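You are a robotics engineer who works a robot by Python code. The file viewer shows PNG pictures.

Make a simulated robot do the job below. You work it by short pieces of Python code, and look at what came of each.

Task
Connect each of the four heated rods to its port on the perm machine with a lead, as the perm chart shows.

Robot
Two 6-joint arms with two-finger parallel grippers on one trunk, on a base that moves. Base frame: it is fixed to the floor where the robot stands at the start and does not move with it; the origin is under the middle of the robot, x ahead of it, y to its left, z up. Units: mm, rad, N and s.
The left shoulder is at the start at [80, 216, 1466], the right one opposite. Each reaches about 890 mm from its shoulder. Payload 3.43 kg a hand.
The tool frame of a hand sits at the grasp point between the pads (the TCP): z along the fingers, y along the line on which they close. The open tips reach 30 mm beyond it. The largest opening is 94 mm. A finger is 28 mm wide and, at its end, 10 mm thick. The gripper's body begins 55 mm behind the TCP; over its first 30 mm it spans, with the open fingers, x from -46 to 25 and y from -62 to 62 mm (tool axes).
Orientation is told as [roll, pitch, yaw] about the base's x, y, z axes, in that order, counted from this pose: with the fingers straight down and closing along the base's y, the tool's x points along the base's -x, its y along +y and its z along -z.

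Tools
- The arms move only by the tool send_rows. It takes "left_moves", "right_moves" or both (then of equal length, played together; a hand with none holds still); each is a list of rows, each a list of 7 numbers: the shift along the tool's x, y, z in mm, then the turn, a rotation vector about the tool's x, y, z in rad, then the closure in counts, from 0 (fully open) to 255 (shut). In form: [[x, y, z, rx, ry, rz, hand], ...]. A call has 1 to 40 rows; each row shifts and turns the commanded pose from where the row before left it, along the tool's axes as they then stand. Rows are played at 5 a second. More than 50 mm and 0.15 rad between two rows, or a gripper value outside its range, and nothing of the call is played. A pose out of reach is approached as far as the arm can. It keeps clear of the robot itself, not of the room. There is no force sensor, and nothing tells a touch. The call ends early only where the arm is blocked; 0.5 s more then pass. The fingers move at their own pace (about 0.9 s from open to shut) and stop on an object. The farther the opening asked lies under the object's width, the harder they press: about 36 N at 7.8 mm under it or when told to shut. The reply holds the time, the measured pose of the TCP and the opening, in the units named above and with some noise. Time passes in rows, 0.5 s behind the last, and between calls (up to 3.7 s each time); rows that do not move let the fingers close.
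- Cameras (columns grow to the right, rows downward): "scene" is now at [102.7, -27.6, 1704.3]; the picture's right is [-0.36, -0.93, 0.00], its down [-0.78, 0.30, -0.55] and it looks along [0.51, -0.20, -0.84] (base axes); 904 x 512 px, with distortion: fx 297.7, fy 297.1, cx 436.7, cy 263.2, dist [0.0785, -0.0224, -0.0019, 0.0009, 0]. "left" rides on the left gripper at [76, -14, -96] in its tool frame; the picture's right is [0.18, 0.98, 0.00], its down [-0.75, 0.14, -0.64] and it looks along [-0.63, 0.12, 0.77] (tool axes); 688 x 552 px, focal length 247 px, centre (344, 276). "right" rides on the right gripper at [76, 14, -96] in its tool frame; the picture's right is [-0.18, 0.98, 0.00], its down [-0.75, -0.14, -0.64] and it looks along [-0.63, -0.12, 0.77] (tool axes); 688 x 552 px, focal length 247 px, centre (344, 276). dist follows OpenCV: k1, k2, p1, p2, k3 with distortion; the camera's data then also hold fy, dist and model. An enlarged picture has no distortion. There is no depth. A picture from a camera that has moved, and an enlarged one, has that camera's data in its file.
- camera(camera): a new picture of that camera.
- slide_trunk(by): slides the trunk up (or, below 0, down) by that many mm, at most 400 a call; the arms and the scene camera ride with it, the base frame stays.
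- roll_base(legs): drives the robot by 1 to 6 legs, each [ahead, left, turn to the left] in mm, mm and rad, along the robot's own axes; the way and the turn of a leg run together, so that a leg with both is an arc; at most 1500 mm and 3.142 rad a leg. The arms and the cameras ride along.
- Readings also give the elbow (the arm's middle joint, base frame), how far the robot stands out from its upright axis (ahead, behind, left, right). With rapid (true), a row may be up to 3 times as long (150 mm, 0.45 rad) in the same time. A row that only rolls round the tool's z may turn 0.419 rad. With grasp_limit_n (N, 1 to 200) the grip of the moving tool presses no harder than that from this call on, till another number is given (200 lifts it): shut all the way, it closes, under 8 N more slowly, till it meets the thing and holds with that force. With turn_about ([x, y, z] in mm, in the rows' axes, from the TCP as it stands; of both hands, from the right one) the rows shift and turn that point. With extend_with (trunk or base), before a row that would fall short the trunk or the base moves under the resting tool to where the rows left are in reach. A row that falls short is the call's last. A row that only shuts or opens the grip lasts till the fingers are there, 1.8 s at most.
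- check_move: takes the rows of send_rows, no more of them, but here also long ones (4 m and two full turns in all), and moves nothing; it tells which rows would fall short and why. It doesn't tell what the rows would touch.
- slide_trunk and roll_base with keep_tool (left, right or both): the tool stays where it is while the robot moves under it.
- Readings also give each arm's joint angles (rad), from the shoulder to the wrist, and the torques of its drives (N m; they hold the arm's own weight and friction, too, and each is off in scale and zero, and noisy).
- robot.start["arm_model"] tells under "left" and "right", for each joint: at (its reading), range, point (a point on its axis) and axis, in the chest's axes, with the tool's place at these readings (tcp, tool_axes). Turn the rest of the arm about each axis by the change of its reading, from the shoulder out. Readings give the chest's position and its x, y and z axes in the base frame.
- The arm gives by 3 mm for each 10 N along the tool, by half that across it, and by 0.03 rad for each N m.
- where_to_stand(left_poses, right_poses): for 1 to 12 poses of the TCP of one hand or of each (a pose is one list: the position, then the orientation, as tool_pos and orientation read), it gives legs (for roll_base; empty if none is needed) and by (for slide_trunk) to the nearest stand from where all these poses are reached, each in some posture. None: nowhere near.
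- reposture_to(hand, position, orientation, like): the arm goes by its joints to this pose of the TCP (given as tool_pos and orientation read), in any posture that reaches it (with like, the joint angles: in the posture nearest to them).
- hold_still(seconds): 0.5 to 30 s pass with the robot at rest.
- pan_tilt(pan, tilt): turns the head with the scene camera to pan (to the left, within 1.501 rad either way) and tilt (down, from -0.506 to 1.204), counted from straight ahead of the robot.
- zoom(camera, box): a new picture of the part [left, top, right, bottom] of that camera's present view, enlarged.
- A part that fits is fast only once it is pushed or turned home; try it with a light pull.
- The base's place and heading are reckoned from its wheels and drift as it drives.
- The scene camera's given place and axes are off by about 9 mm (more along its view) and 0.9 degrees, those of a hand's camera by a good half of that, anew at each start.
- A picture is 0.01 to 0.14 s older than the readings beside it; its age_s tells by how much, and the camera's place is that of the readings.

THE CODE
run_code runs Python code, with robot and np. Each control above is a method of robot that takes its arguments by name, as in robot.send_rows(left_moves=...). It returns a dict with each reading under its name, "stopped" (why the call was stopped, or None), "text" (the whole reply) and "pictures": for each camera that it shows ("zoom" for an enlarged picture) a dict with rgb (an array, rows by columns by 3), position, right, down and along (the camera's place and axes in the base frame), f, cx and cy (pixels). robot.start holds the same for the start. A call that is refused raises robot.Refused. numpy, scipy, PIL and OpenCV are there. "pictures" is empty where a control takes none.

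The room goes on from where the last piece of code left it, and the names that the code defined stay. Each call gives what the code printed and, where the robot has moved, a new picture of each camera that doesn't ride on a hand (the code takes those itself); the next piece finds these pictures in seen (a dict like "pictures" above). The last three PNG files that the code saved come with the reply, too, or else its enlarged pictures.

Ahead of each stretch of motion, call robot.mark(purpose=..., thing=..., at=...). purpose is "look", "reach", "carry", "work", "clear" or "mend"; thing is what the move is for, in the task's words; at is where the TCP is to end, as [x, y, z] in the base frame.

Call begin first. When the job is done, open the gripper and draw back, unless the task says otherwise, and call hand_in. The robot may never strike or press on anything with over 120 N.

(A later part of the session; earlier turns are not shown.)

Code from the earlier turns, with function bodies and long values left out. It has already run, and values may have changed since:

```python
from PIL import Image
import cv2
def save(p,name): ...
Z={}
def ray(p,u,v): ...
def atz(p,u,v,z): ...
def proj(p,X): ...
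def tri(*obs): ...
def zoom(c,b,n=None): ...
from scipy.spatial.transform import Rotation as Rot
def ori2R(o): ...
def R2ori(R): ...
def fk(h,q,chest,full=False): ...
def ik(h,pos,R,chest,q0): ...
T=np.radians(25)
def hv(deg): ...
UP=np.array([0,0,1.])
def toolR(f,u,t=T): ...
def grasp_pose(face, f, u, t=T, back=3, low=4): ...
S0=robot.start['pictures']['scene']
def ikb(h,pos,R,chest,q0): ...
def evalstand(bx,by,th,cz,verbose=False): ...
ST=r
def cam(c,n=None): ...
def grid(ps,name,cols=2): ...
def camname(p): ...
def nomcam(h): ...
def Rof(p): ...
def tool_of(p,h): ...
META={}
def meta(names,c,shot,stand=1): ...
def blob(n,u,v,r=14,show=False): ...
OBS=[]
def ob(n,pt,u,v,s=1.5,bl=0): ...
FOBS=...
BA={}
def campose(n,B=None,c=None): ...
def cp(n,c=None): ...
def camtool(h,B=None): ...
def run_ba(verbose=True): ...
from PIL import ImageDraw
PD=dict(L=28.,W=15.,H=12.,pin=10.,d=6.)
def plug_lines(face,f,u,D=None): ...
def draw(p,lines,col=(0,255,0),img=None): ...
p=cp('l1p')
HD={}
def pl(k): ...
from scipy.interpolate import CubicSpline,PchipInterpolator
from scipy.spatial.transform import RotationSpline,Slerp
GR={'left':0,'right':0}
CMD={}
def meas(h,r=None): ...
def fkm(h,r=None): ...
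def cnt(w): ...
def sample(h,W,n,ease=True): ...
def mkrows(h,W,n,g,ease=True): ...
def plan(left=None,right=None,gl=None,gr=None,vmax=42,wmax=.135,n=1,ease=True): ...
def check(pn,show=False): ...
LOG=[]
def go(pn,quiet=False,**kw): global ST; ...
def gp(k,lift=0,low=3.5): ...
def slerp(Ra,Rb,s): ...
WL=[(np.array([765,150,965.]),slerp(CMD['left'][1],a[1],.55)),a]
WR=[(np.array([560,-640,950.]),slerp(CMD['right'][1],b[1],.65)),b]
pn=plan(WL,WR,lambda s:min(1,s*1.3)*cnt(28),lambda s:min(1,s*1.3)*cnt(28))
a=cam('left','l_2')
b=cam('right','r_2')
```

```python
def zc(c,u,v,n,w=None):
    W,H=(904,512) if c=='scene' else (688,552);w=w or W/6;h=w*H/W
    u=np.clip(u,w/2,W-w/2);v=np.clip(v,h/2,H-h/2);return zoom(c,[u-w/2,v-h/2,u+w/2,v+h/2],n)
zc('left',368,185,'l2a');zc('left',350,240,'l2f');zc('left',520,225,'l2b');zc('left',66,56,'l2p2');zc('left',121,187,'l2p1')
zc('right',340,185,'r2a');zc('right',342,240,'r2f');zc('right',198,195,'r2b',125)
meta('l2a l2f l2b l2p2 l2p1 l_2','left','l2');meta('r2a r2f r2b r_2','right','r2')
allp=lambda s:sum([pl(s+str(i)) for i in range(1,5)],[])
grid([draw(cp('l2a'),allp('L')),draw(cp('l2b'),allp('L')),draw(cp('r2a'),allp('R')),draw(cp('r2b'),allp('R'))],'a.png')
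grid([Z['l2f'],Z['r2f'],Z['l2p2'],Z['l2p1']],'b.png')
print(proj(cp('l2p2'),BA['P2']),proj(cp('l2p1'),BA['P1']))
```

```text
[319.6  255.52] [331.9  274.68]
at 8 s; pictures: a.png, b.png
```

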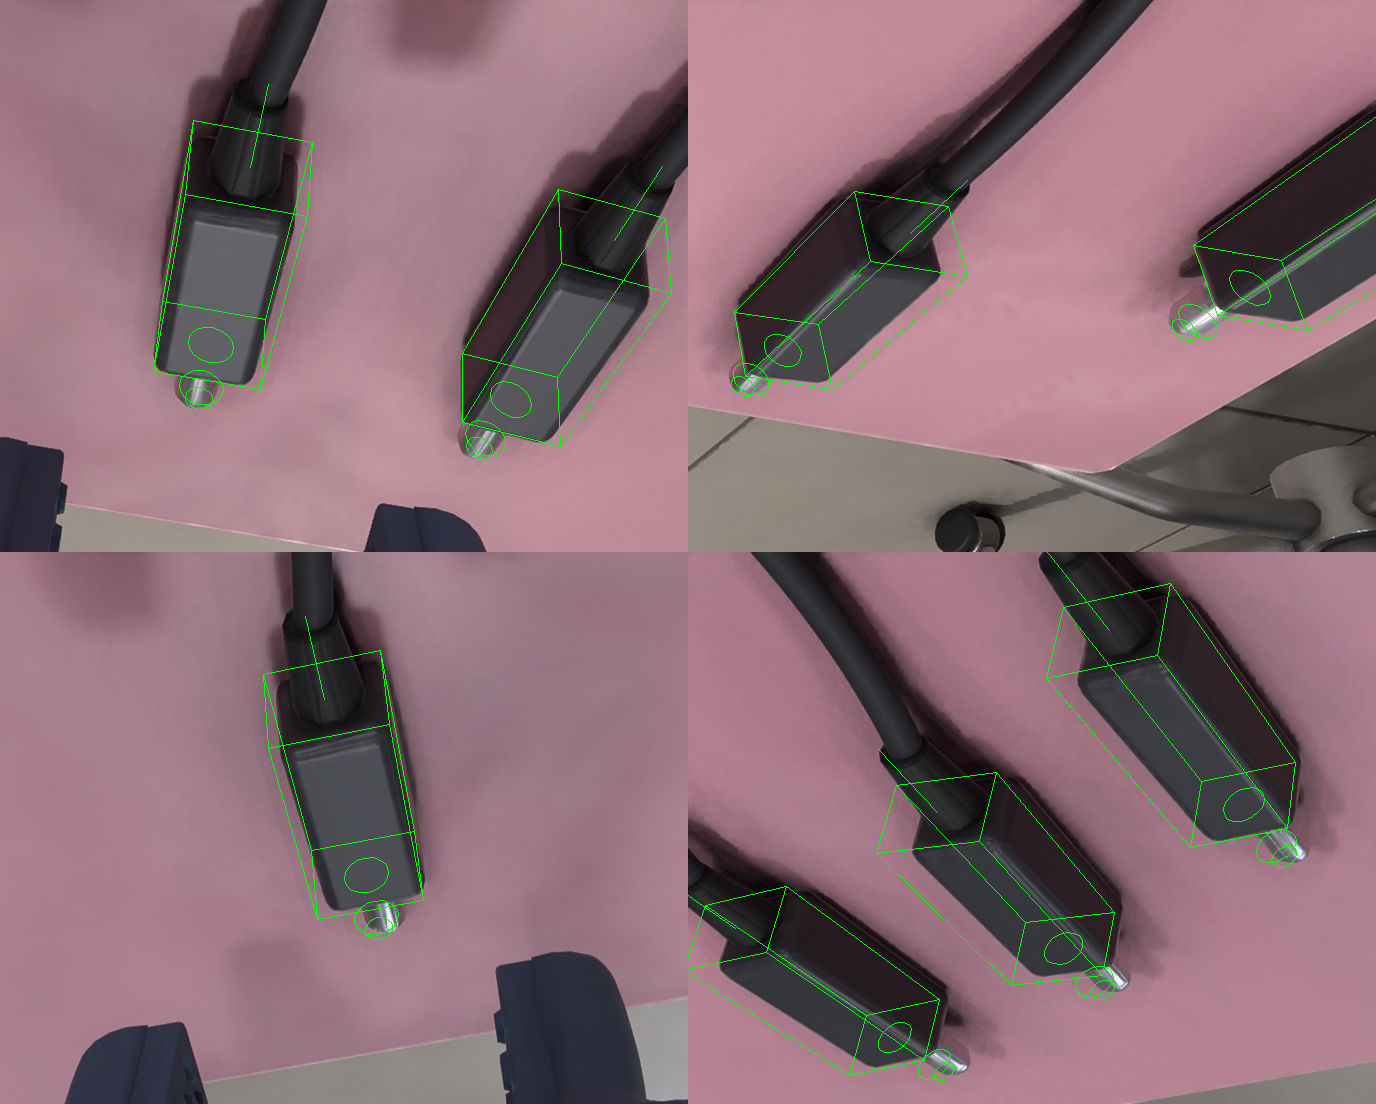

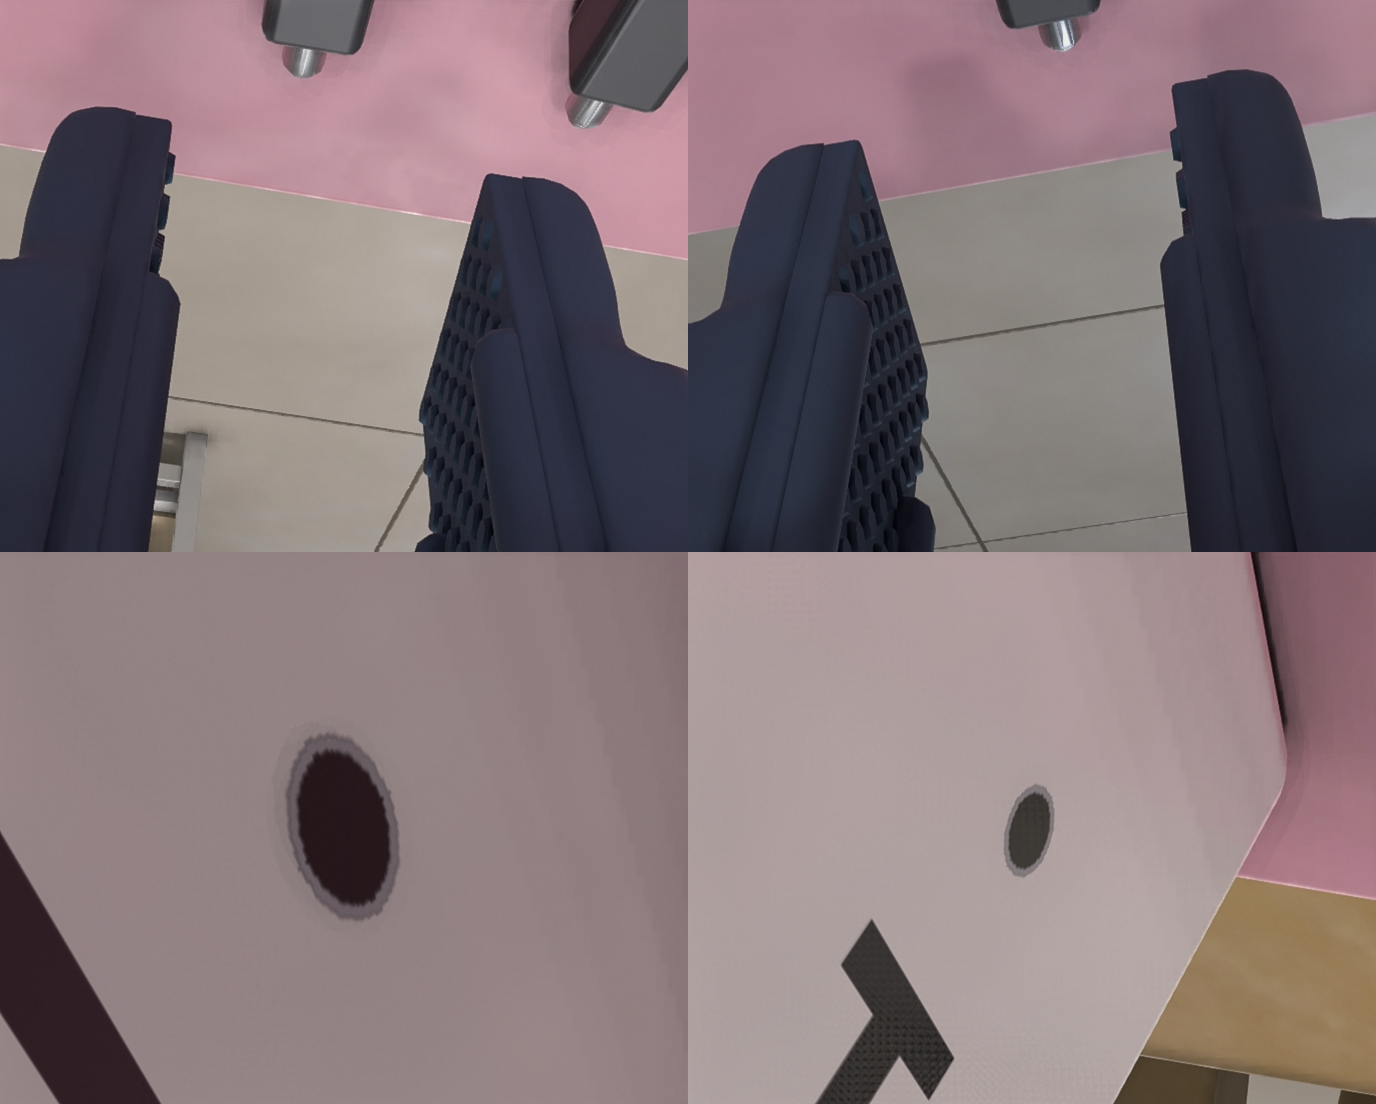

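```python
ob('l2p2','P2',344,275,bl=110);ob('l2p1','P1',341,279,bl=60)
OBS[-1]=OBS[-1][:4]+(1.,);OBS[-2]=OBS[-2][:4]+(1.5,)
for n,pt,u,v in [('l2a','L1',195,397),('l2a','L2',475,447),('l2b','L3',745-688,383),('l2b','L4',1183-688,326),('r2a','R1',385,921-552),('r2b','R2',1294-688,851-552),('r2b','R3',1116-688,982-552),('r2b','R4',958-688,1067-552)]:ob(n,pt,u,v,3)
FOBS+=[('left','l2f',(1,-1),172,120,27.9),('left','l2f',(1,1),486,174,27.9),('left','l2f',(-1,1),420,408,27.9),('right','r2f',(1,-1),860-688,140,27.8),('right','r2f',(1,1),1172-688,84,27.8),('right','r2f',(-1,-1),928-688,375,27.8)]
run_ba(2)
PD.update(L=24.5,W=12.,H=11.5,pin=9.5,d=5.5)
grid([draw(cp('l2a'),allp('L')),draw(cp('l2b'),allp('L')),draw(cp('r2a'),allp('R')),draw(cp('r2b'),allp('R'))],'a.png')
grid([draw(cp('l1p'),pl('L1')+pl('L2')),draw(cp('hlp4'),pl('L4')),draw(cp('hlp3'),pl('L3')),draw(cp('r1p'),pl('R1')+pl('R2'))],'b.png')
```

```text
cam_left [ 1.28  0.85  0.87  8.64 -9.14  4.65] +- [0.28 0.46 0.59 2.21 1.64 1.18]
cam_right [ 0.99  2.58  0.55 -2.9  -3.2  -0.63] +- [0.37 0.63 0.64 3.51 2.16 1.53]
cam_scene [ 1.71 -4.16 11.6   8.17 -7.77 10.91] +- [2.29 2.93 1.29 2.92 2.1  1.23]
stand0 [ 0.75  0.08 -2.68] +- [0.96 1.1  1.19]
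fing [13.78 30.04  0.74] +- [0.1  0.48 0.14]
shot_s0 [ 0.16  0.11 -0.09  0.14 -0.11 -0.12] +- [0.66 0.66 0.65 0.83 0.85 0.87]
P1 [871.36 116.94 830.44] +- [0.61 0.58 0.78]
P2 [843.77  61.55 830.43] +- [0.59 0.55 0.78]
P3 [816.22   6.13 830.41] +- [0.58 0.55 0.78]
P4 [788.71 -49.31 830.41] +- [0.59 0.58 0.79]
shot_l0 [ 0.09 -0.42  0.36 -0.61  0.1   0.41] +- [0.65 0.68 0.65 0.97 0.95 0.91]
shot_s1 [-0.13 -0.13  0.07 -0.06  0.01  0.08] +- [0.66 0.65 0.65 0.83 0.85 0.87]
shot_l1 [ 0.03  0.74 -0.46  0.72 -0.06 -0.53] +- [0.56 0.61 0.54 0.99 0.95 0.92]
green [ 791.04 -408.18  876.14] +- [0.99 0.78 1.34]
pink [ 793.65 -346.3   876.14] +- [0.96 0.71 1.33]
yellow [ 796.27 -284.42  876.13] +- [0.96 0.66 1.32]
blue [ 798.89 -222.54  876.12] +- [0.97 0.63 1.32]
shot_r0 [-0.24  0.3  -0.06  0.32  0.11  0.32] +- [0.67 0.67 0.66 0.98 0.96 0.96]
L4 [596.85 181.69 786.52] +- [0.64 0.67 0.78]
L3 [645.58 202.72 786.34] +- [0.64 0.66 0.79]
L2 [723.94 172.05 786.64] +- [0.62 0.62 0.83]
L1 [760.4  166.49 786.85] +- [0.62 0.63 0.84]
R1 [ 661.2  -573.43  786.55] +- [0.67 0.77 0.84]
R2 [ 593.46 -542.78  786.38] +- [0.71 0.75 0.81]
R3 [ 553.32 -554.2   787.12] +- [0.72 0.74 0.79]
R4 [ 516.11 -560.93  786.84] +- [0.78 0.73 0.81]
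shot_r1 [ 0.36 -0.46 -0.26 -0.35 -0.03 -0.4 ] +- [0.67 0.7  0.64 0.99 0.95 0.98]
cFL [570.89 230.06 777.49] +- [0.89 0.92 1.2 ]
cFR [ 453.69 -578.22  777.29] +- [0.91 0.8  1.3 ]
shot_l2 [-0.2  -0.04  0.03 -0.01  0.02 -0.1 ] +- [0.6  0.58 0.51 0.96 0.95 0.95]
shot_r2 [-0.06 -0.05  0.42 -0.12  0.06 -0.1 ] +- [0.62 0.62 0.62 0.99 0.99 0.99]
rms 0.3593925597937484 []
at 8 s; pictures: a.png, b.png
```

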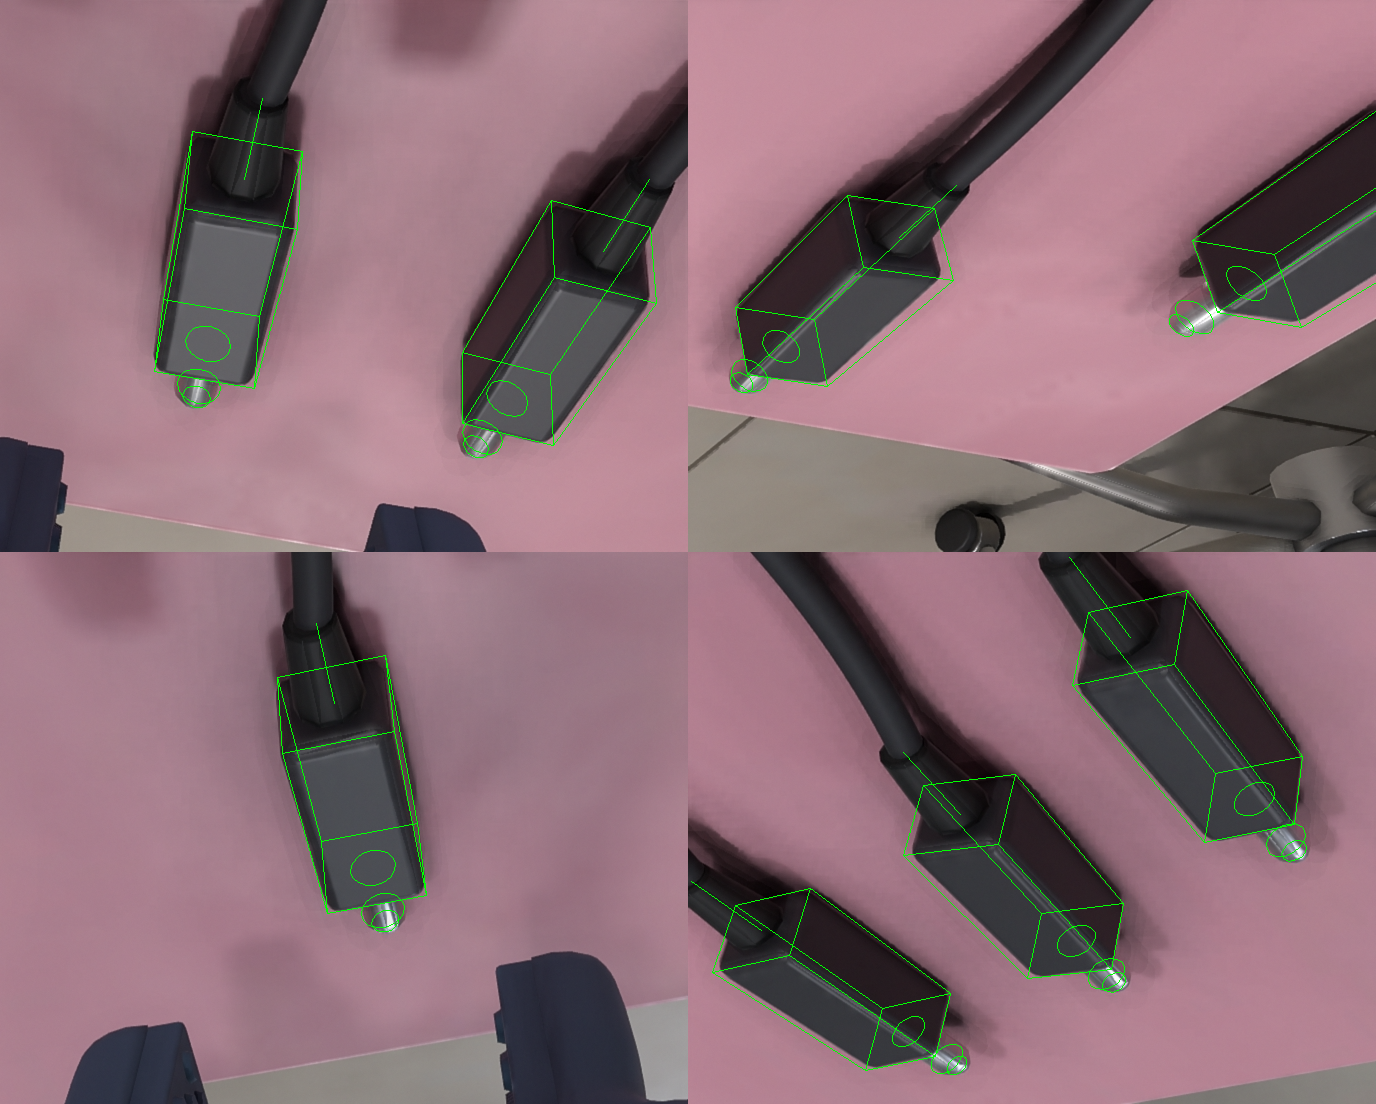

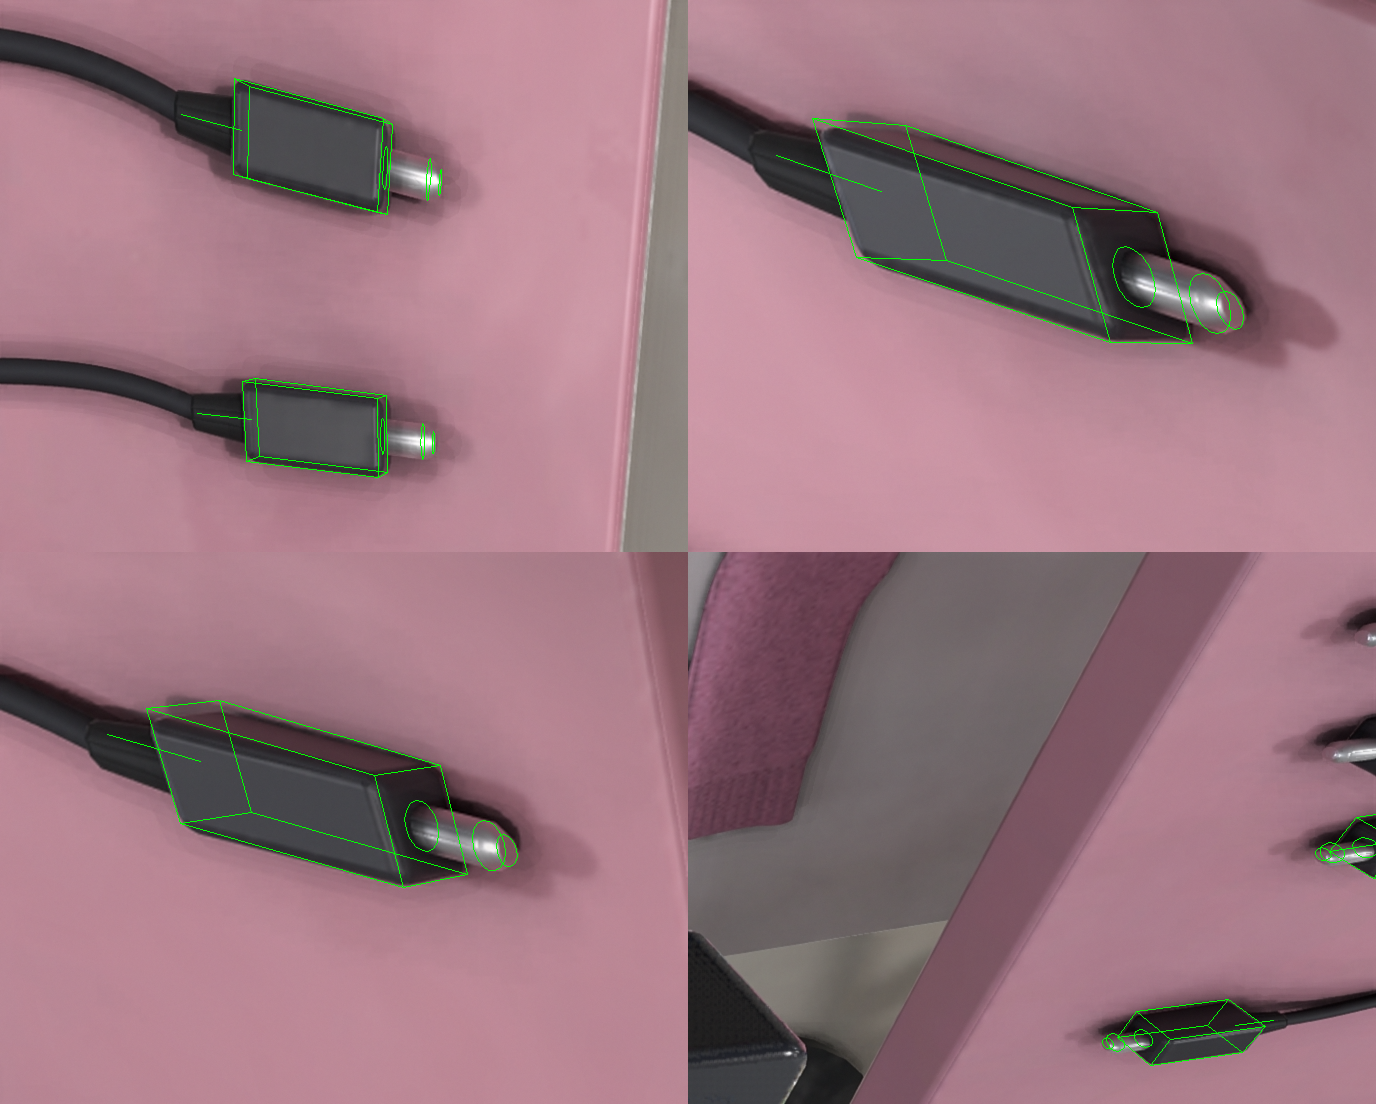

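```python
PD.update(L=24.,W=12.,H=12.,pin=9.5,d=5.5)
def toolBA(n):
    h=META[n][0];o,R=campose(n);oc,Rc=camtool(h);Rt=R@Rc.T;return o-Rt@oc,Rt
def gp(k,lift=0,low=4.3,back=2.5):
    f=hv(HD[k]);F=BA[k]-PD['pin']*f;F[2]=786.6;p,R=grasp_pose(F,f,UP,low=low,back=back);return p+lift*UP,R
CMD['left']=toolBA('l_2');CMD['right']=toolBA('r_2')
def addrows(pn,k,gl=None,gr=None):
    out={}
    for h,(rows,P,R) in pn.items():
        g={'left':gl,'right':gr}[h];g=rows[-1][6] if g is None else g
        out[h]=(rows+[[0,0,0,0,0,0,g]]*k,P,R)
    return out
pn=addrows(addrows(plan([gp('L1')],[gp('R1')],n=5),1),1,255,255)
print(np.array(pn['left'][0]));print(np.array(pn['right'][0]))
go(pn)
zc('left',350,235,'l3f');zc('right',342,235,'r3f');meta('l3f','left','l3');meta('r3f','right','r3')
grid([draw(cp('l3f'),allp('L')),draw(cp('r3f'),allp('R')),Z['l3f'],Z['r3f']],'a.png')
for n in('l3f','r3f'):print(toolBA(n)[0])
```

```text
[[  2.05  -0.02   4.17  -0.     0.    -0.   179.  ]
 [  4.97  -0.05  10.13  -0.     0.    -0.   179.  ]
 [  7.3   -0.06  14.9   -0.     0.    -0.   179.  ]
 [  4.38  -0.03   8.94  -0.     0.    -0.   179.  ]
 [  1.46  -0.01   2.98  -0.     0.    -0.   179.  ]
 [  0.     0.     0.     0.     0.     0.   179.  ]
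 [  0.     0.     0.     0.     0.     0.   255.  ]]
[[  1.89   0.2    4.29   0.    -0.    -0.   179.  ]
 [  4.59   0.48  10.41   0.    -0.    -0.   179.  ]
 [  6.75   0.71  15.32   0.    -0.    -0.   179.  ]
 [  4.05   0.43   9.19   0.    -0.    -0.   179.  ]
 [  1.35   0.15   3.06   0.    -0.    -0.   179.  ]
 [  0.     0.     0.     0.     0.     0.   179.  ]
 [  0.     0.     0.     0.     0.     0.   255.  ]]
left t 10.4 cmd [755.65 129.42 815.41] meas-cmd [ 1.45 -1.12 -0.81] rot mrad [-1.89 -4.33  2.47] w 11.5 tq [2.54, 18.22, -2.14, 7.8, -0.51, -0.11, 0.11]
right t 10.4 cmd [ 666.86 -536.49  815.41] meas-cmd [ 0.84 -2.01 -1.31] rot mrad [ 0.33 -0.05  0.91] w 11.1 tq [-0.77, 17.99, -0.03, 5.38, -0.41, -0.25, 0.02]
[756.11 128.53 813.99]
[ 669.2  -537.1   814.83]
at 10 s; pictures: scene, a.png
```

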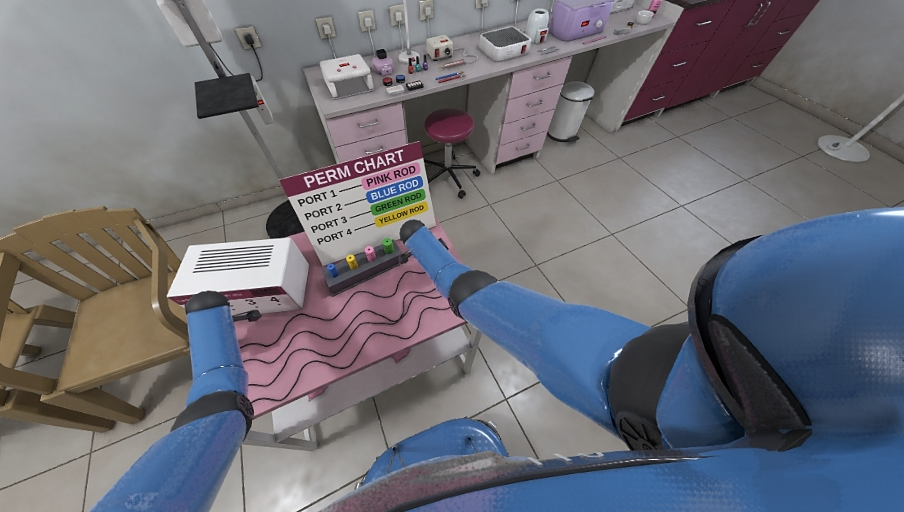

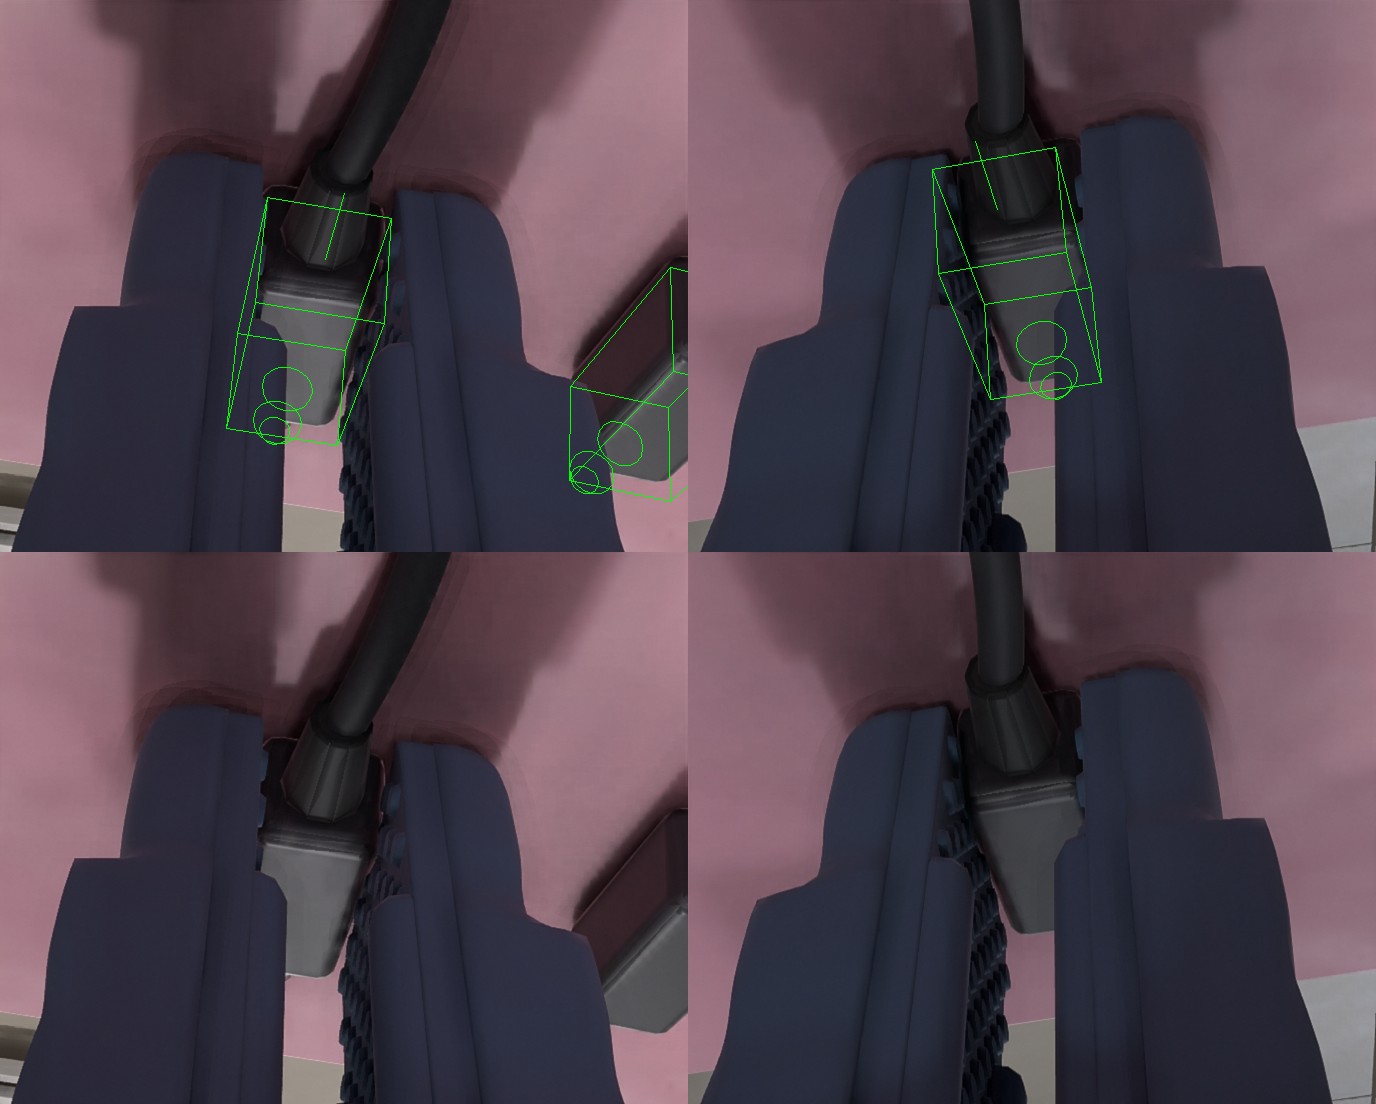

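```python
def at(c,X,n,shot,w=None):
    full='%s_%s'%(c[0],shot)
    if full not in Z: cam(c,full);META[full]=(c,c[0]+str(shot),1)
    u,v=proj(cp(full),X);p=zc(c,u,v,n,w);META[n]=META[full];return p
def autoblob(c,pt,shot,rad=3.6):
    n='%s%s_%s'%(c[0],shot,pt);at(c,BA[pt],n,shot);p=cp(n);u,v=proj(p,BA[pt])
    if not(10<u<p['rgb'].shape[1]-10 and 10<v<p['rgb'].shape[0]-10):print(pt,'out');return None
    return n,u,v
for pt in('P1','P2'):print(autoblob('left',pt,3))
at('left',BA['L3'],'l3b',3);at('right',BA['R3'],'r3b',3,150)
grid([Z['l3_P1'],Z['l3_P2'],draw(cp('l3b'),allp('L')),draw(cp('r3b'),allp('R'))],'a.png')
```

```text
('l3_P1', np.float64(344.38126533275386), np.float64(276.1525631279043))
P2 out
None
at 10 s; pictures: a.png
```

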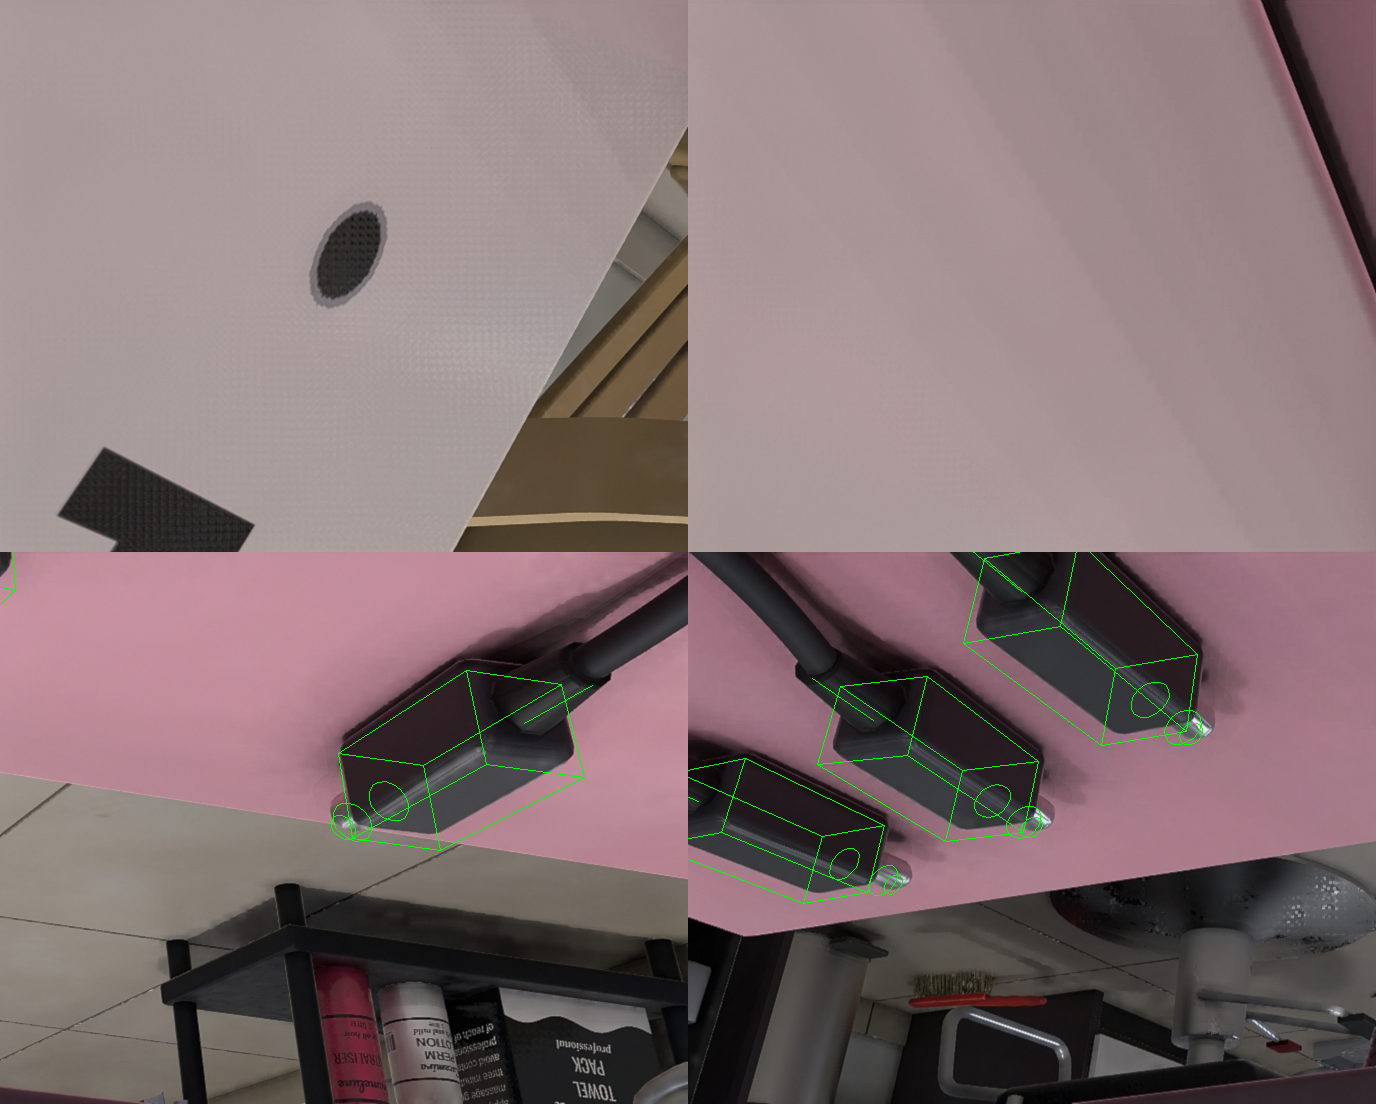

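```python
ob('l3_P1','P1',348,254,bl=70);OBS[-1]=OBS[-1][:4]+(1.,)
for n,pt,u,v in [('l3b','L3',343,816-552),('r3b','R2',1201-688,724-552),('r3b','R3',1041-688,817-552),('r3b','R4',901-688,875-552)]:ob(n,pt,u,v,4)
run_ba(0);print(BA['shot_l3'],BA['shot_r3'],BA['cam_left'],BA['cam_right'])
from scipy.spatial import ConvexHull
from scipy.ndimage import map_coordinates,gaussian_filter
_g=np.random.default_rng(0).normal(size=(400,3));SPH=_g/np.linalg.norm(_g,axis=1)[:,None]
PD.update(r=1.2,s1=4.4,s2=3.1,sl=10.5)
def projn(p,X):
    d=X-p['position'];z=d@p['along'];return np.c_[p['cx']+p['f']*(d@p['right'])/z,p['cy']+p['f']*(d@p['down'])/z]
def hulls(p,face,f,u):
    D=PD;s=np.cross(u,f);M=np.array([f,s,u]);r=D['r']
    C=np.array([[a,b,c] for a in(-r,r-D['L']) for b in(D['W']/2-r,r-D['W']/2) for c in(D['H']/2-r,r-D['H']/2)])
    th=np.linspace(0,2*np.pi,40);ring=lambda a,rr:np.c_[np.full(40,a),rr*np.cos(th),rr*np.sin(th)]
    parts=[(C[:,None]+r*SPH[None]).reshape(-1,3),np.r_[ring(-D['L'],D['s1']),ring(-D['L']-D['sl'],D['s2'])],ring(-D['L']-D['sl'],D['s2']),np.r_[ring(0,D['d']/2),ring(D['pin']-2,D['d']/2),ring(D['pin'],D['d']/2-1.1)]]
    out=[]
    for X in parts:uv=projn(p,face+X@M);out.append(uv[ConvexHull(uv).vertices])
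    return out
def drawh(p,plugs,gam=.55,extra=(),sc=1):
    img=(255*(p['rgb']/255.)**gam).astype(np.uint8)
    if sc!=1:img=cv2.resize(img,None,fx=sc,fy=sc,interpolation=cv2.INTER_CUBIC)
    for a in plugs:
        for h in hulls(p,*a):cv2.polylines(img,[np.round((h*sc-.5)*16).astype(np.int32)],True,(0,255,0),1,cv2.LINE_8,4)
    for l in extra:cv2.polylines(img,[np.round((projn(p,np.array(l))*sc-.5)*16).astype(np.int32)],False,(255,255,0),1,cv2.LINE_8,4)
    return img
def tp(k):f=hv(HD[k]);return BA[k]-PD['pin']*f,f,UP
def intool(p,h):
    q=dict(p);o,R=camtool(h);q.update(position=o,right=R[:,0],down=R[:,1],along=R[:,2]);return q
IH={}
for h,k,n in(('left','L1','l3f'),('right','R1','r3f')):
    p,R=toolBA(n);F,f,u=tp(k);IH[h]=(R.T@(F-p),R.T@f,R.T@u);print(h,p,IH[h],BA[k])
zc('left',347,235,'l3g',75);zc('right',351,229,'r3g',75);meta('l3g','left','l3');meta('r3g','right','r3')
grid([drawh(cp('l2a'),[tp('L1'),tp('L2')]),drawh(cp('r2a'),[tp('R1')]),drawh(intool(Z['l3g'],'left'),[IH['left']]),drawh(intool(Z['r3g'],'right'),[IH['right']])],'a.png')
```

```text
rms 0.35981303565390343 []
[-0.01  0.23  0.79  0.18 -0.1   0.05] [-0.5   0.06  0.71 -0.15  0.28 -0.11] [ 1.18  0.85  1.04  8.83 -8.52  4.62] [ 1.22  2.55  0.67 -2.9  -4.63 -1.08]
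left [756.1  128.77 814.81] (array([-13.82,   0.54,  38.11]), array([-0.91, -0.  ,  0.42]), array([-0.42, -0.01, -0.91])) [760.47 166.56 786.02]
right [ 668.68 -537.05  815.57] (array([-12.6 ,  -1.45,  38.86]), array([-0.91,  0.  ,  0.42]), array([-0.42, -0.  , -0.91])) [ 661.55 -573.77  785.71]
at 10 s; pictures: a.png
```

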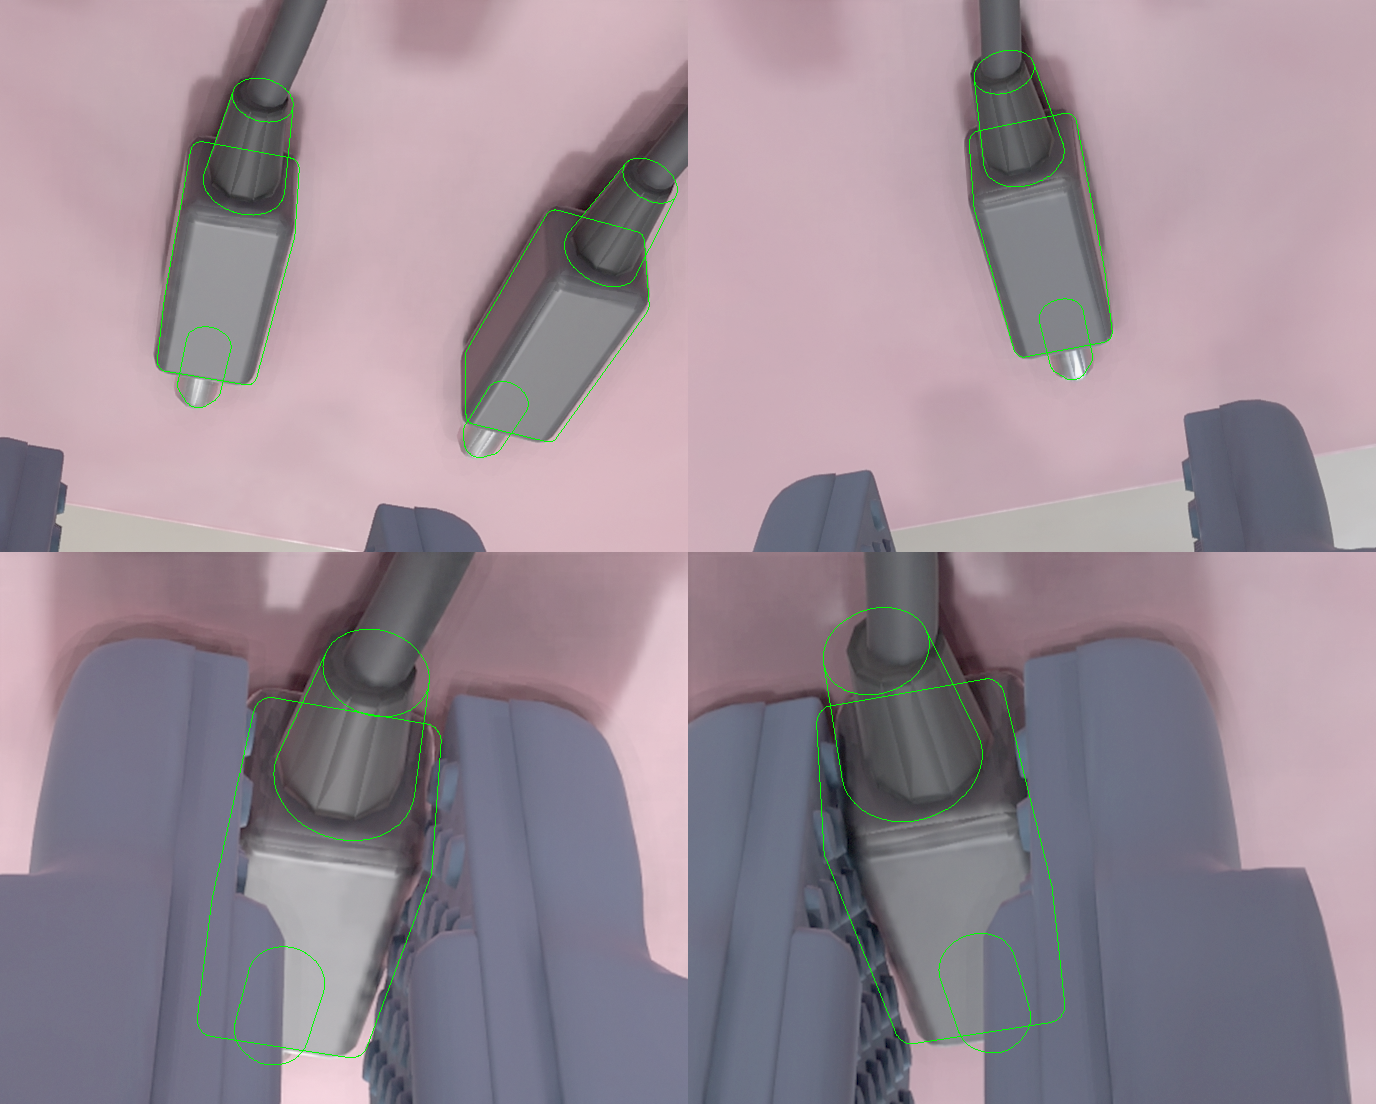

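```python
PD.update(s1=3.9,s2=2.85,sl=10.,L=24.2)
FT=np.array([-np.cos(T),0,np.sin(T)]);UT=np.array([-np.sin(T),0,-np.cos(T)])
IH['left']=(np.array([-13.8,0,38.1]),FT,UT);IH['right']=(np.array([-12.8,0,38.7]),FT,UT)
print('chart',[atz(cp('all'),*uv,780) for uv in[(402,237),(627,194)]],atz(cp('s1r'),123,797-513,780))
s0=dict(S0);Z['S0']=S0;META['S0']=('scene','s0',0);Z['S1']=seen['scene'];META['S1']=('scene','s1',1)
print('chart top',tri((cp('all'),374,62),(cp('S1'),279,179)),tri((cp('all'),633,22),(cp('S1'),420,142)))
print('mach',tri((cp('mach'),160,246),(cp('s1m'),10,214)),tri((cp('mach'),611,274),(cp('s1m'),688,152)))
print('holder top',tri((cp('rods'),231,354),(cp('s1r'),169,963-513)),tri((cp('rods'),691,228),(cp('s1r'),743,698-513)),tri((cp('rods'),193,256),(cp('s1r'),112,833-513)))
d=BA['P4']-BA['P1'];MH=np.degrees(np.arctan2(d[1],d[0]))+90;print(MH)
def place(h,face,f,u):
    F,ft,ut=IH[h];R=np.column_stack([f,np.cross(u,f),u])@np.column_stack([ft,np.cross(ut,ft),ut]).T
    return face-R@F,R
def portpose(k,gap):return place('left',BA[k]-gap*hv(MH),hv(MH),UP)
def rodpose(k,gap,az=-130):return place('right',BA[k]+gap*UP,-UP,hv(az))
def boxpts(x,y,z,n=5):return np.array([[a,b,c] for a in np.linspace(*x,n) for b in np.linspace(*y,n) for c in np.linspace(*z,n)])
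def handpts(h,w=12):
    s=-14 if h=='left' else 14
    return dict(fing=np.r_[boxpts((-14,14),(-w/2-10,w/2+10),(10,30)),boxpts((-16,16),(-w/2-20,w/2+20),(-55,10))],body=boxpts((-46,25),(-62,62),(-85,-55)),upper=boxpts((-60,35),(-55,55),(-150,-85)),cam=boxpts((58,110),(s-26,s+26),(-135,-80)),wrist=np.array([0,0,-205])+55*SPH[:60])
def dbox(X,c,hd,half):
    M=np.array([hv(hd),hv(hd+90),UP]);q=np.abs((X-c)@M.T)-half
    return np.linalg.norm(np.maximum(q,0),axis=1)+np.minimum(q.max(1),0)
def obstacles():
    pm=(BA['P1']+BA['P4'])/2;rm=(BA['blue']+BA['green'])/2
    return dict(mach=(np.r_[(pm+82*hv(MH))[:2],855],MH,[82,143,76]),holder=(np.r_[rm[:2],804],-2.4,[38,130,25]),rods=(np.r_[rm[:2],850],-2.4,[14,107,26]),chart=(np.array([885,-412,930]),-7,[22,218,150]),table=(np.array([790,-215,770]),-8.3,[280,410,10]))
def clear(pn,w=12):
    for h,(rows,P,R) in pn.items():
        best={}
        for i,(p,r) in enumerate(zip(P,R)):
            for part,X in handpts(h,w).items():
                for o,b in obstacles().items():
                    d=dbox(X@r.T+p,*b).min()
                    if d<best.get((part,o),(35,))[0]:best[(part,o)]=(round(float(d)),i)
        print(h,best)
CMD['left']=toolBA('l3f');CMD['right']=toolBA('r3f')
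def carryL(k,gap=28):
    p0,R0_=CMD['left'];p1,R1=portpose(k,gap);pb=portpose(k,gap+30)[0]
    return [(p0+[0,0,25]+.08*(pb-p0),slerp(R0_,R1,.08)),(p0+.6*(pb-p0)+[0,0,38],slerp(R0_,R1,.6)),(pb+[0,0,8],slerp(R0_,R1,.93)),(p1,R1)]
def carryR(k,gap=28,az=-130):
    p0,R0_=CMD['right'];p1,R1=rodpose(k,gap,az);pb=p1+[-35,-5,32]
    m=p0+.55*(pb-p0)+[-20,0,0];m[2]=pb[2]-10
    return [(p0+[0,0,35]+.06*(pb-p0),slerp(R0_,R1,.05)),(m,slerp(R0_,R1,.55)),(pb,slerp(R0_,R1,.93)),(p1,R1)]
pn=plan(carryL('P2'),carryR('blue'),vmax=36,wmax=.12);check(pn,True);clear(pn)
```

```text
chart [array([ 891.13, -199.65,  780.  ]), array([ 834.26, -622.19,  780.  ])] [ 889.86 -200.92  780.  ]
chart top (array([ 997.26, -217.47, 1064.15]), [0.1, 0.1]) (array([ 934.2 , -628.8 , 1064.92]), [2.2, 2.2])
mach (array([890.81, 152.59, 930.08]), [0.8, 0.8]) (array([770.69, -90.41, 927.44]), [0.7, 0.7])
holder top (array([ 764.55, -189.99,  832.18]), [0.3, 0.3]) (array([ 756.7 , -439.44,  827.63]), [0.6, 0.6]) (array([ 835.08, -192.88,  829.49]), [0.5, 0.5])
-26.417229476235207
left [756.1  128.77 814.81] [ 0.25  0.52  0.    0.85 -0.44 -1.31  1.5 ] 0.0 0.7
left [756.19 128.52 818.59] [ 0.25  0.51  0.    0.88 -0.44 -1.32  1.47] 0.0 0.68
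left [756.41 127.92 827.95] [ 0.25  0.49  0.    0.95 -0.43 -1.35  1.41] 0.0 0.66
left [756.78 126.88 840.41] [ 0.26  0.46  0.    1.04 -0.42 -1.37  1.32] 0.0 0.63
left [757.25 125.57 847.88] [ 0.26  0.43  0.    1.11 -0.41 -1.38  1.23] 0.0 0.63
left [757.77 124.14 854.25] [ 0.26  0.41  0.    1.17 -0.39 -1.37  1.12] 0.0 0.64
left [758.32 122.59 860.04] [ 0.27  0.38  0.    1.22 -0.36 -1.36  1.01] 0.0 0.65
left [758.91 120.97 865.17] [ 0.28  0.36  0.    1.28 -0.33 -1.35  0.89] 0.0 0.66
left [759.52 119.27 869.6 ] [ 0.29  0.34  0.    1.32 -0.29 -1.33  0.76] 0.0 0.67
left [760.14 117.53 873.24] [ 0.3   0.32  0.    1.36 -0.25 -1.32  0.63] 0.0 0.69
left [760.78 115.77 876.04] [ 0.31  0.3   0.    1.39 -0.2  -1.3   0.49] 0.0 0.7
left [761.42 113.99 877.93] [ 0.33  0.29  0.    1.41 -0.14 -1.29  0.35] 0.0 0.72
left [762.05 112.23 878.84] [ 0.35  0.29  0.    1.42 -0.09 -1.28  0.21] 0.0 0.73
left [762.63 110.56 878.74] [ 0.37  0.28  0.    1.42 -0.03 -1.27  0.07] 0.0 0.73
left [763.06 109.15 877.76] [ 0.38  0.28  0.    1.42  0.03 -1.27 -0.07] 0.0 0.74
left [763.43 107.8  876.08] [ 0.4   0.29  0.    1.41  0.08 -1.27 -0.2 ] 0.0 0.74
left [763.88 106.32 873.84] [ 0.42  0.3   0.    1.39  0.13 -1.27 -0.32] 0.0 0.73
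left [764.53 104.5  871.2 ] [ 0.43  0.3   0.    1.37  0.18 -1.28 -0.43] 0.0 0.73
left [765.51 102.13 868.33] [ 0.44  0.32  0.    1.35  0.22 -1.28 -0.53] 0.0 0.73
left [768.12  98.68 865.26] [ 0.44  0.33  0.    1.31  0.25 -1.28 -0.62] 0.0 0.72
left [780.55  92.59 861.62] [ 0.43  0.38  0.    1.23  0.27 -1.27 -0.68] 0.0 0.74
left [790.2   88.2  859.15] [ 0.42  0.41  0.    1.17  0.28 -1.25 -0.72] 0.0 0.76
left [793.28  86.75 858.33] [ 0.42  0.42  0.    1.15  0.28 -1.24 -0.73] 0.0 0.77
left 22 rows, margin 0.63 max dq 0.14 min z 814.8
right [ 668.68 -537.05  815.57] [-0.12  0.66  0.    0.62 -0.45 -1.33  1.76] 0.0 0.58
right [ 669.19 -535.51  820.92] [-0.12  0.64  0.    0.67 -0.44 -1.36  1.75] 0.0 0.63
right [ 670.44 -531.44  833.87] [-0.12  0.61  0.    0.76 -0.41 -1.42  1.72] 0.0 0.59
right [ 672.4  -523.79  852.58] [-0.12  0.58  0.    0.88 -0.38 -1.49  1.7 ] 0.0 0.51
right [ 674.5  -513.16  868.76] [-0.13  0.57  0.    0.98 -0.33 -1.55  1.69] 0.0 0.45
right [ 676.35 -499.97  884.12] [-0.13  0.55  0.    1.07 -0.27 -1.61  1.7 ] 0.0 0.4
right [ 678.05 -484.66  898.89] [-0.13  0.53  0.    1.15 -0.19 -1.65  1.72] 0.0 0.36
right [ 679.72 -467.68  912.7 ] [-0.13  0.51  0.    1.23 -0.11 -1.69  1.75] 0.0 0.32
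right [ 681.48 -449.51  925.16] [-0.13  0.5   0.    1.3  -0.01 -1.71  1.79] 0.0 0.3
right [ 683.44 -430.61  935.88] [-0.12  0.48  0.    1.36  0.09 -1.71  1.84] 0.0 0.3
right [ 685.72 -411.46  944.48] [-0.12  0.46  0.    1.41  0.19 -1.69  1.9 ] 0.0 0.32
right [ 688.45 -392.52  950.59] [-0.12  0.44  0.    1.44  0.29 -1.65  1.95] 0.0 0.36
right [ 691.78 -374.01  953.93] [-0.12  0.41  0.    1.46  0.38 -1.59  1.99] 0.0 0.42
right [ 696.55 -352.46  956.33] [-0.13  0.39  0.    1.47  0.47 -1.51  2.03] 0.0 0.5
right [ 702.9  -328.41  958.46] [-0.15  0.37  0.    1.46  0.55 -1.42  2.07] 0.0 0.58
right [ 710.66 -304.12  960.27] [-0.18  0.37  0.    1.44  0.61 -1.33  2.09] 0.0 0.68
right [ 719.66 -281.87  961.69] [-0.21  0.36  0.    1.4   0.68 -1.23  2.11] 0.0 0.78
right [ 729.72 -263.93  962.67] [-0.23  0.37  0.    1.36  0.75 -1.14  2.1 ] 0.0 0.87
right [ 740.67 -252.57  963.16] [-0.24  0.39  0.    1.3   0.82 -1.06  2.07] 0.0 0.93
right [ 753.48 -248.26  959.11] [-0.24  0.42  0.    1.21  0.9  -0.99  2.01] 0.0 0.99
right [ 767.73 -246.07  944.73] [-0.24  0.46  0.    1.07  1.   -0.91  1.91] 0.0 1.04
right [ 777.01 -245.47  934.48] [-0.24  0.5   0.    0.96  1.08 -0.87  1.82] 0.0 0.93
right [ 780.12 -245.42  931.2 ] [-0.24  0.51  0.    0.92  1.11 -0.85  1.78] 0.0 0.89
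right 22 rows, margin 0.3 max dq 0.14 min z 815.6
every row is in reach
left {('fing', 'table'): (2, 0), ('body', 'mach'): (31, 0), ('upper', 'mach'): (27, 0), ('cam', 'mach'): (20, 0), ('fing', 'mach'): (31, 22)}
right {('fing', 'table'): (2, 0), ('cam', 'holder'): (28, 0), ('fing', 'rods'): (30, 22)}
at 10 s; pictures: scene
```

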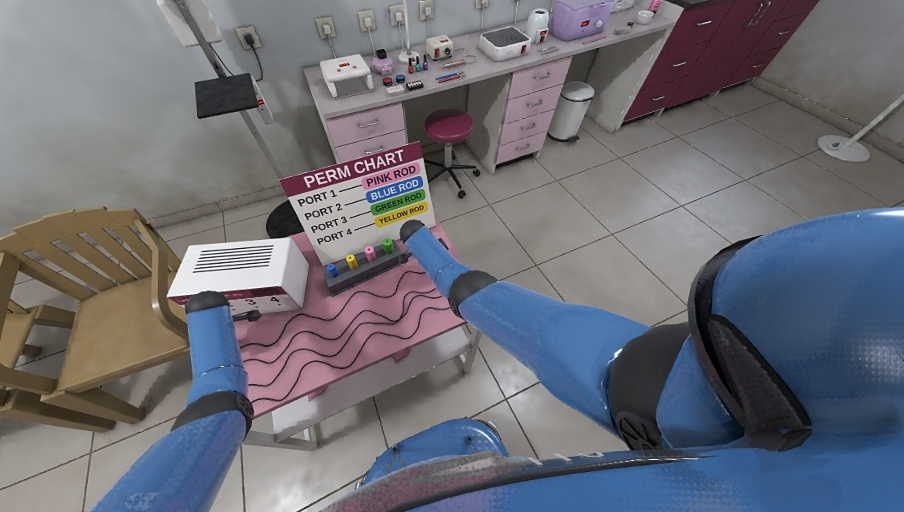

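```python
def off(pose,y):return pose[0]+y*pose[1][:,1],pose[1]
def carryL(k,gap=32,side=-6.5,hi=30):
    p0,R0_=CMD['left'];p1,R1=off(portpose(k,gap),side);pb=p1-12*hv(MH)
    m=p0+.55*(pb-p0);m[2]=p1[2]+hi/2
    return [(p0+[0,0,25]+.08*(pb-p0),slerp(R0_,R1,.1)),(m,slerp(R0_,R1,.62)),(p1,R1)]
def carryR(k,gap=32,az=-130,side=6.5):
    p0,R0_=CMD['right'];p1,R1=off(rodpose(k,gap,az),side);pb=p1+[-25,-12,20]
    m=p0+.55*(pb-p0)+[-15,0,0];m[2]=pb[2]-10
    return [(p0+[0,0,35]+.06*(pb-p0),slerp(R0_,R1,.06)),(m,slerp(R0_,R1,.55)),(pb,slerp(R0_,R1,.93)),(p1,R1)]
pn=plan(carryL('P2'),carryR('blue'),vmax=36,wmax=.125);check(pn);clear(pn)
robot.mark(purpose='carry',thing='first lead to port 2 and the blue rod',at=[float(x) for x in portpose('P2',0)[0]])
go(pn)
def hands(shot):
    ims=[]
    for c in('left','right'):
        n='%s_%s'%(c[0],shot);ims.append(cam(c,n));META[n]=(c,c[0]+str(shot),1)
    grid(ims,'hands.png')
hands(4)
def zz(c,shot,sfx='f',w=None):
    n='%s%s%s'%(c[0],shot,sfx);zc(c,347 if c=='left' else 351,245 if c=='left' else 240,n,w or 100);META[n]=(c,c[0]+str(shot),1);return n
def ring(c,f,r):
    a=np.cross(f,[.3,.5,.8]);a/=np.linalg.norm(a);b=np.cross(f,a);t=np.linspace(0,2*np.pi,30);return c+r*(np.outer(np.cos(t),a)+np.outer(np.sin(t),b))
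def ihw(n):
    h=META[n][0];p,R=toolBA(n);F,f,u=IH[h];return p+R@F,R@f,R@u
zz('left',4);zz('right',4)
grid([drawh(cp('l4f'),[ihw('l4f')],extra=[ring(BA['P2'],hv(MH),3.6)]),drawh(cp('r4f'),[ihw('r4f')],extra=[ring(BA['blue'],UP,3.6)])],'a.png')
```

```text
left 21 rows, margin 0.64 max dq 0.14 min z 814.8
right 21 rows, margin 0.34 max dq 0.12 min z 815.6
every row is in reach
left {('fing', 'table'): (2, 0), ('body', 'mach'): (31, 0), ('upper', 'mach'): (27, 0), ('cam', 'mach'): (20, 0)}
right {('fing', 'table'): (2, 0), ('cam', 'holder'): (28, 0), ('fing', 'rods'): (34, 21)}
left t 15.1 cmd [786.81  82.71 858.33] meas-cmd [-0.51  2.09  1.27] rot mrad [3.63 5.27 0.49] w 11.5 tq [2.48, 17.39, -1.99, 8.23, 0.33, 0.35, 0.06]
right t 15.1 cmd [ 785.1 -249.6  935.2] meas-cmd [-0.7 -1.8  0.2] rot mrad [ 0.63 -1.63 -0.89] w 11.1 tq [-0.8, 17.12, 0.47, 7.11, 0.75, 0.01, 0.09]
at 15 s; pictures: scene, hands.png, a.png
```

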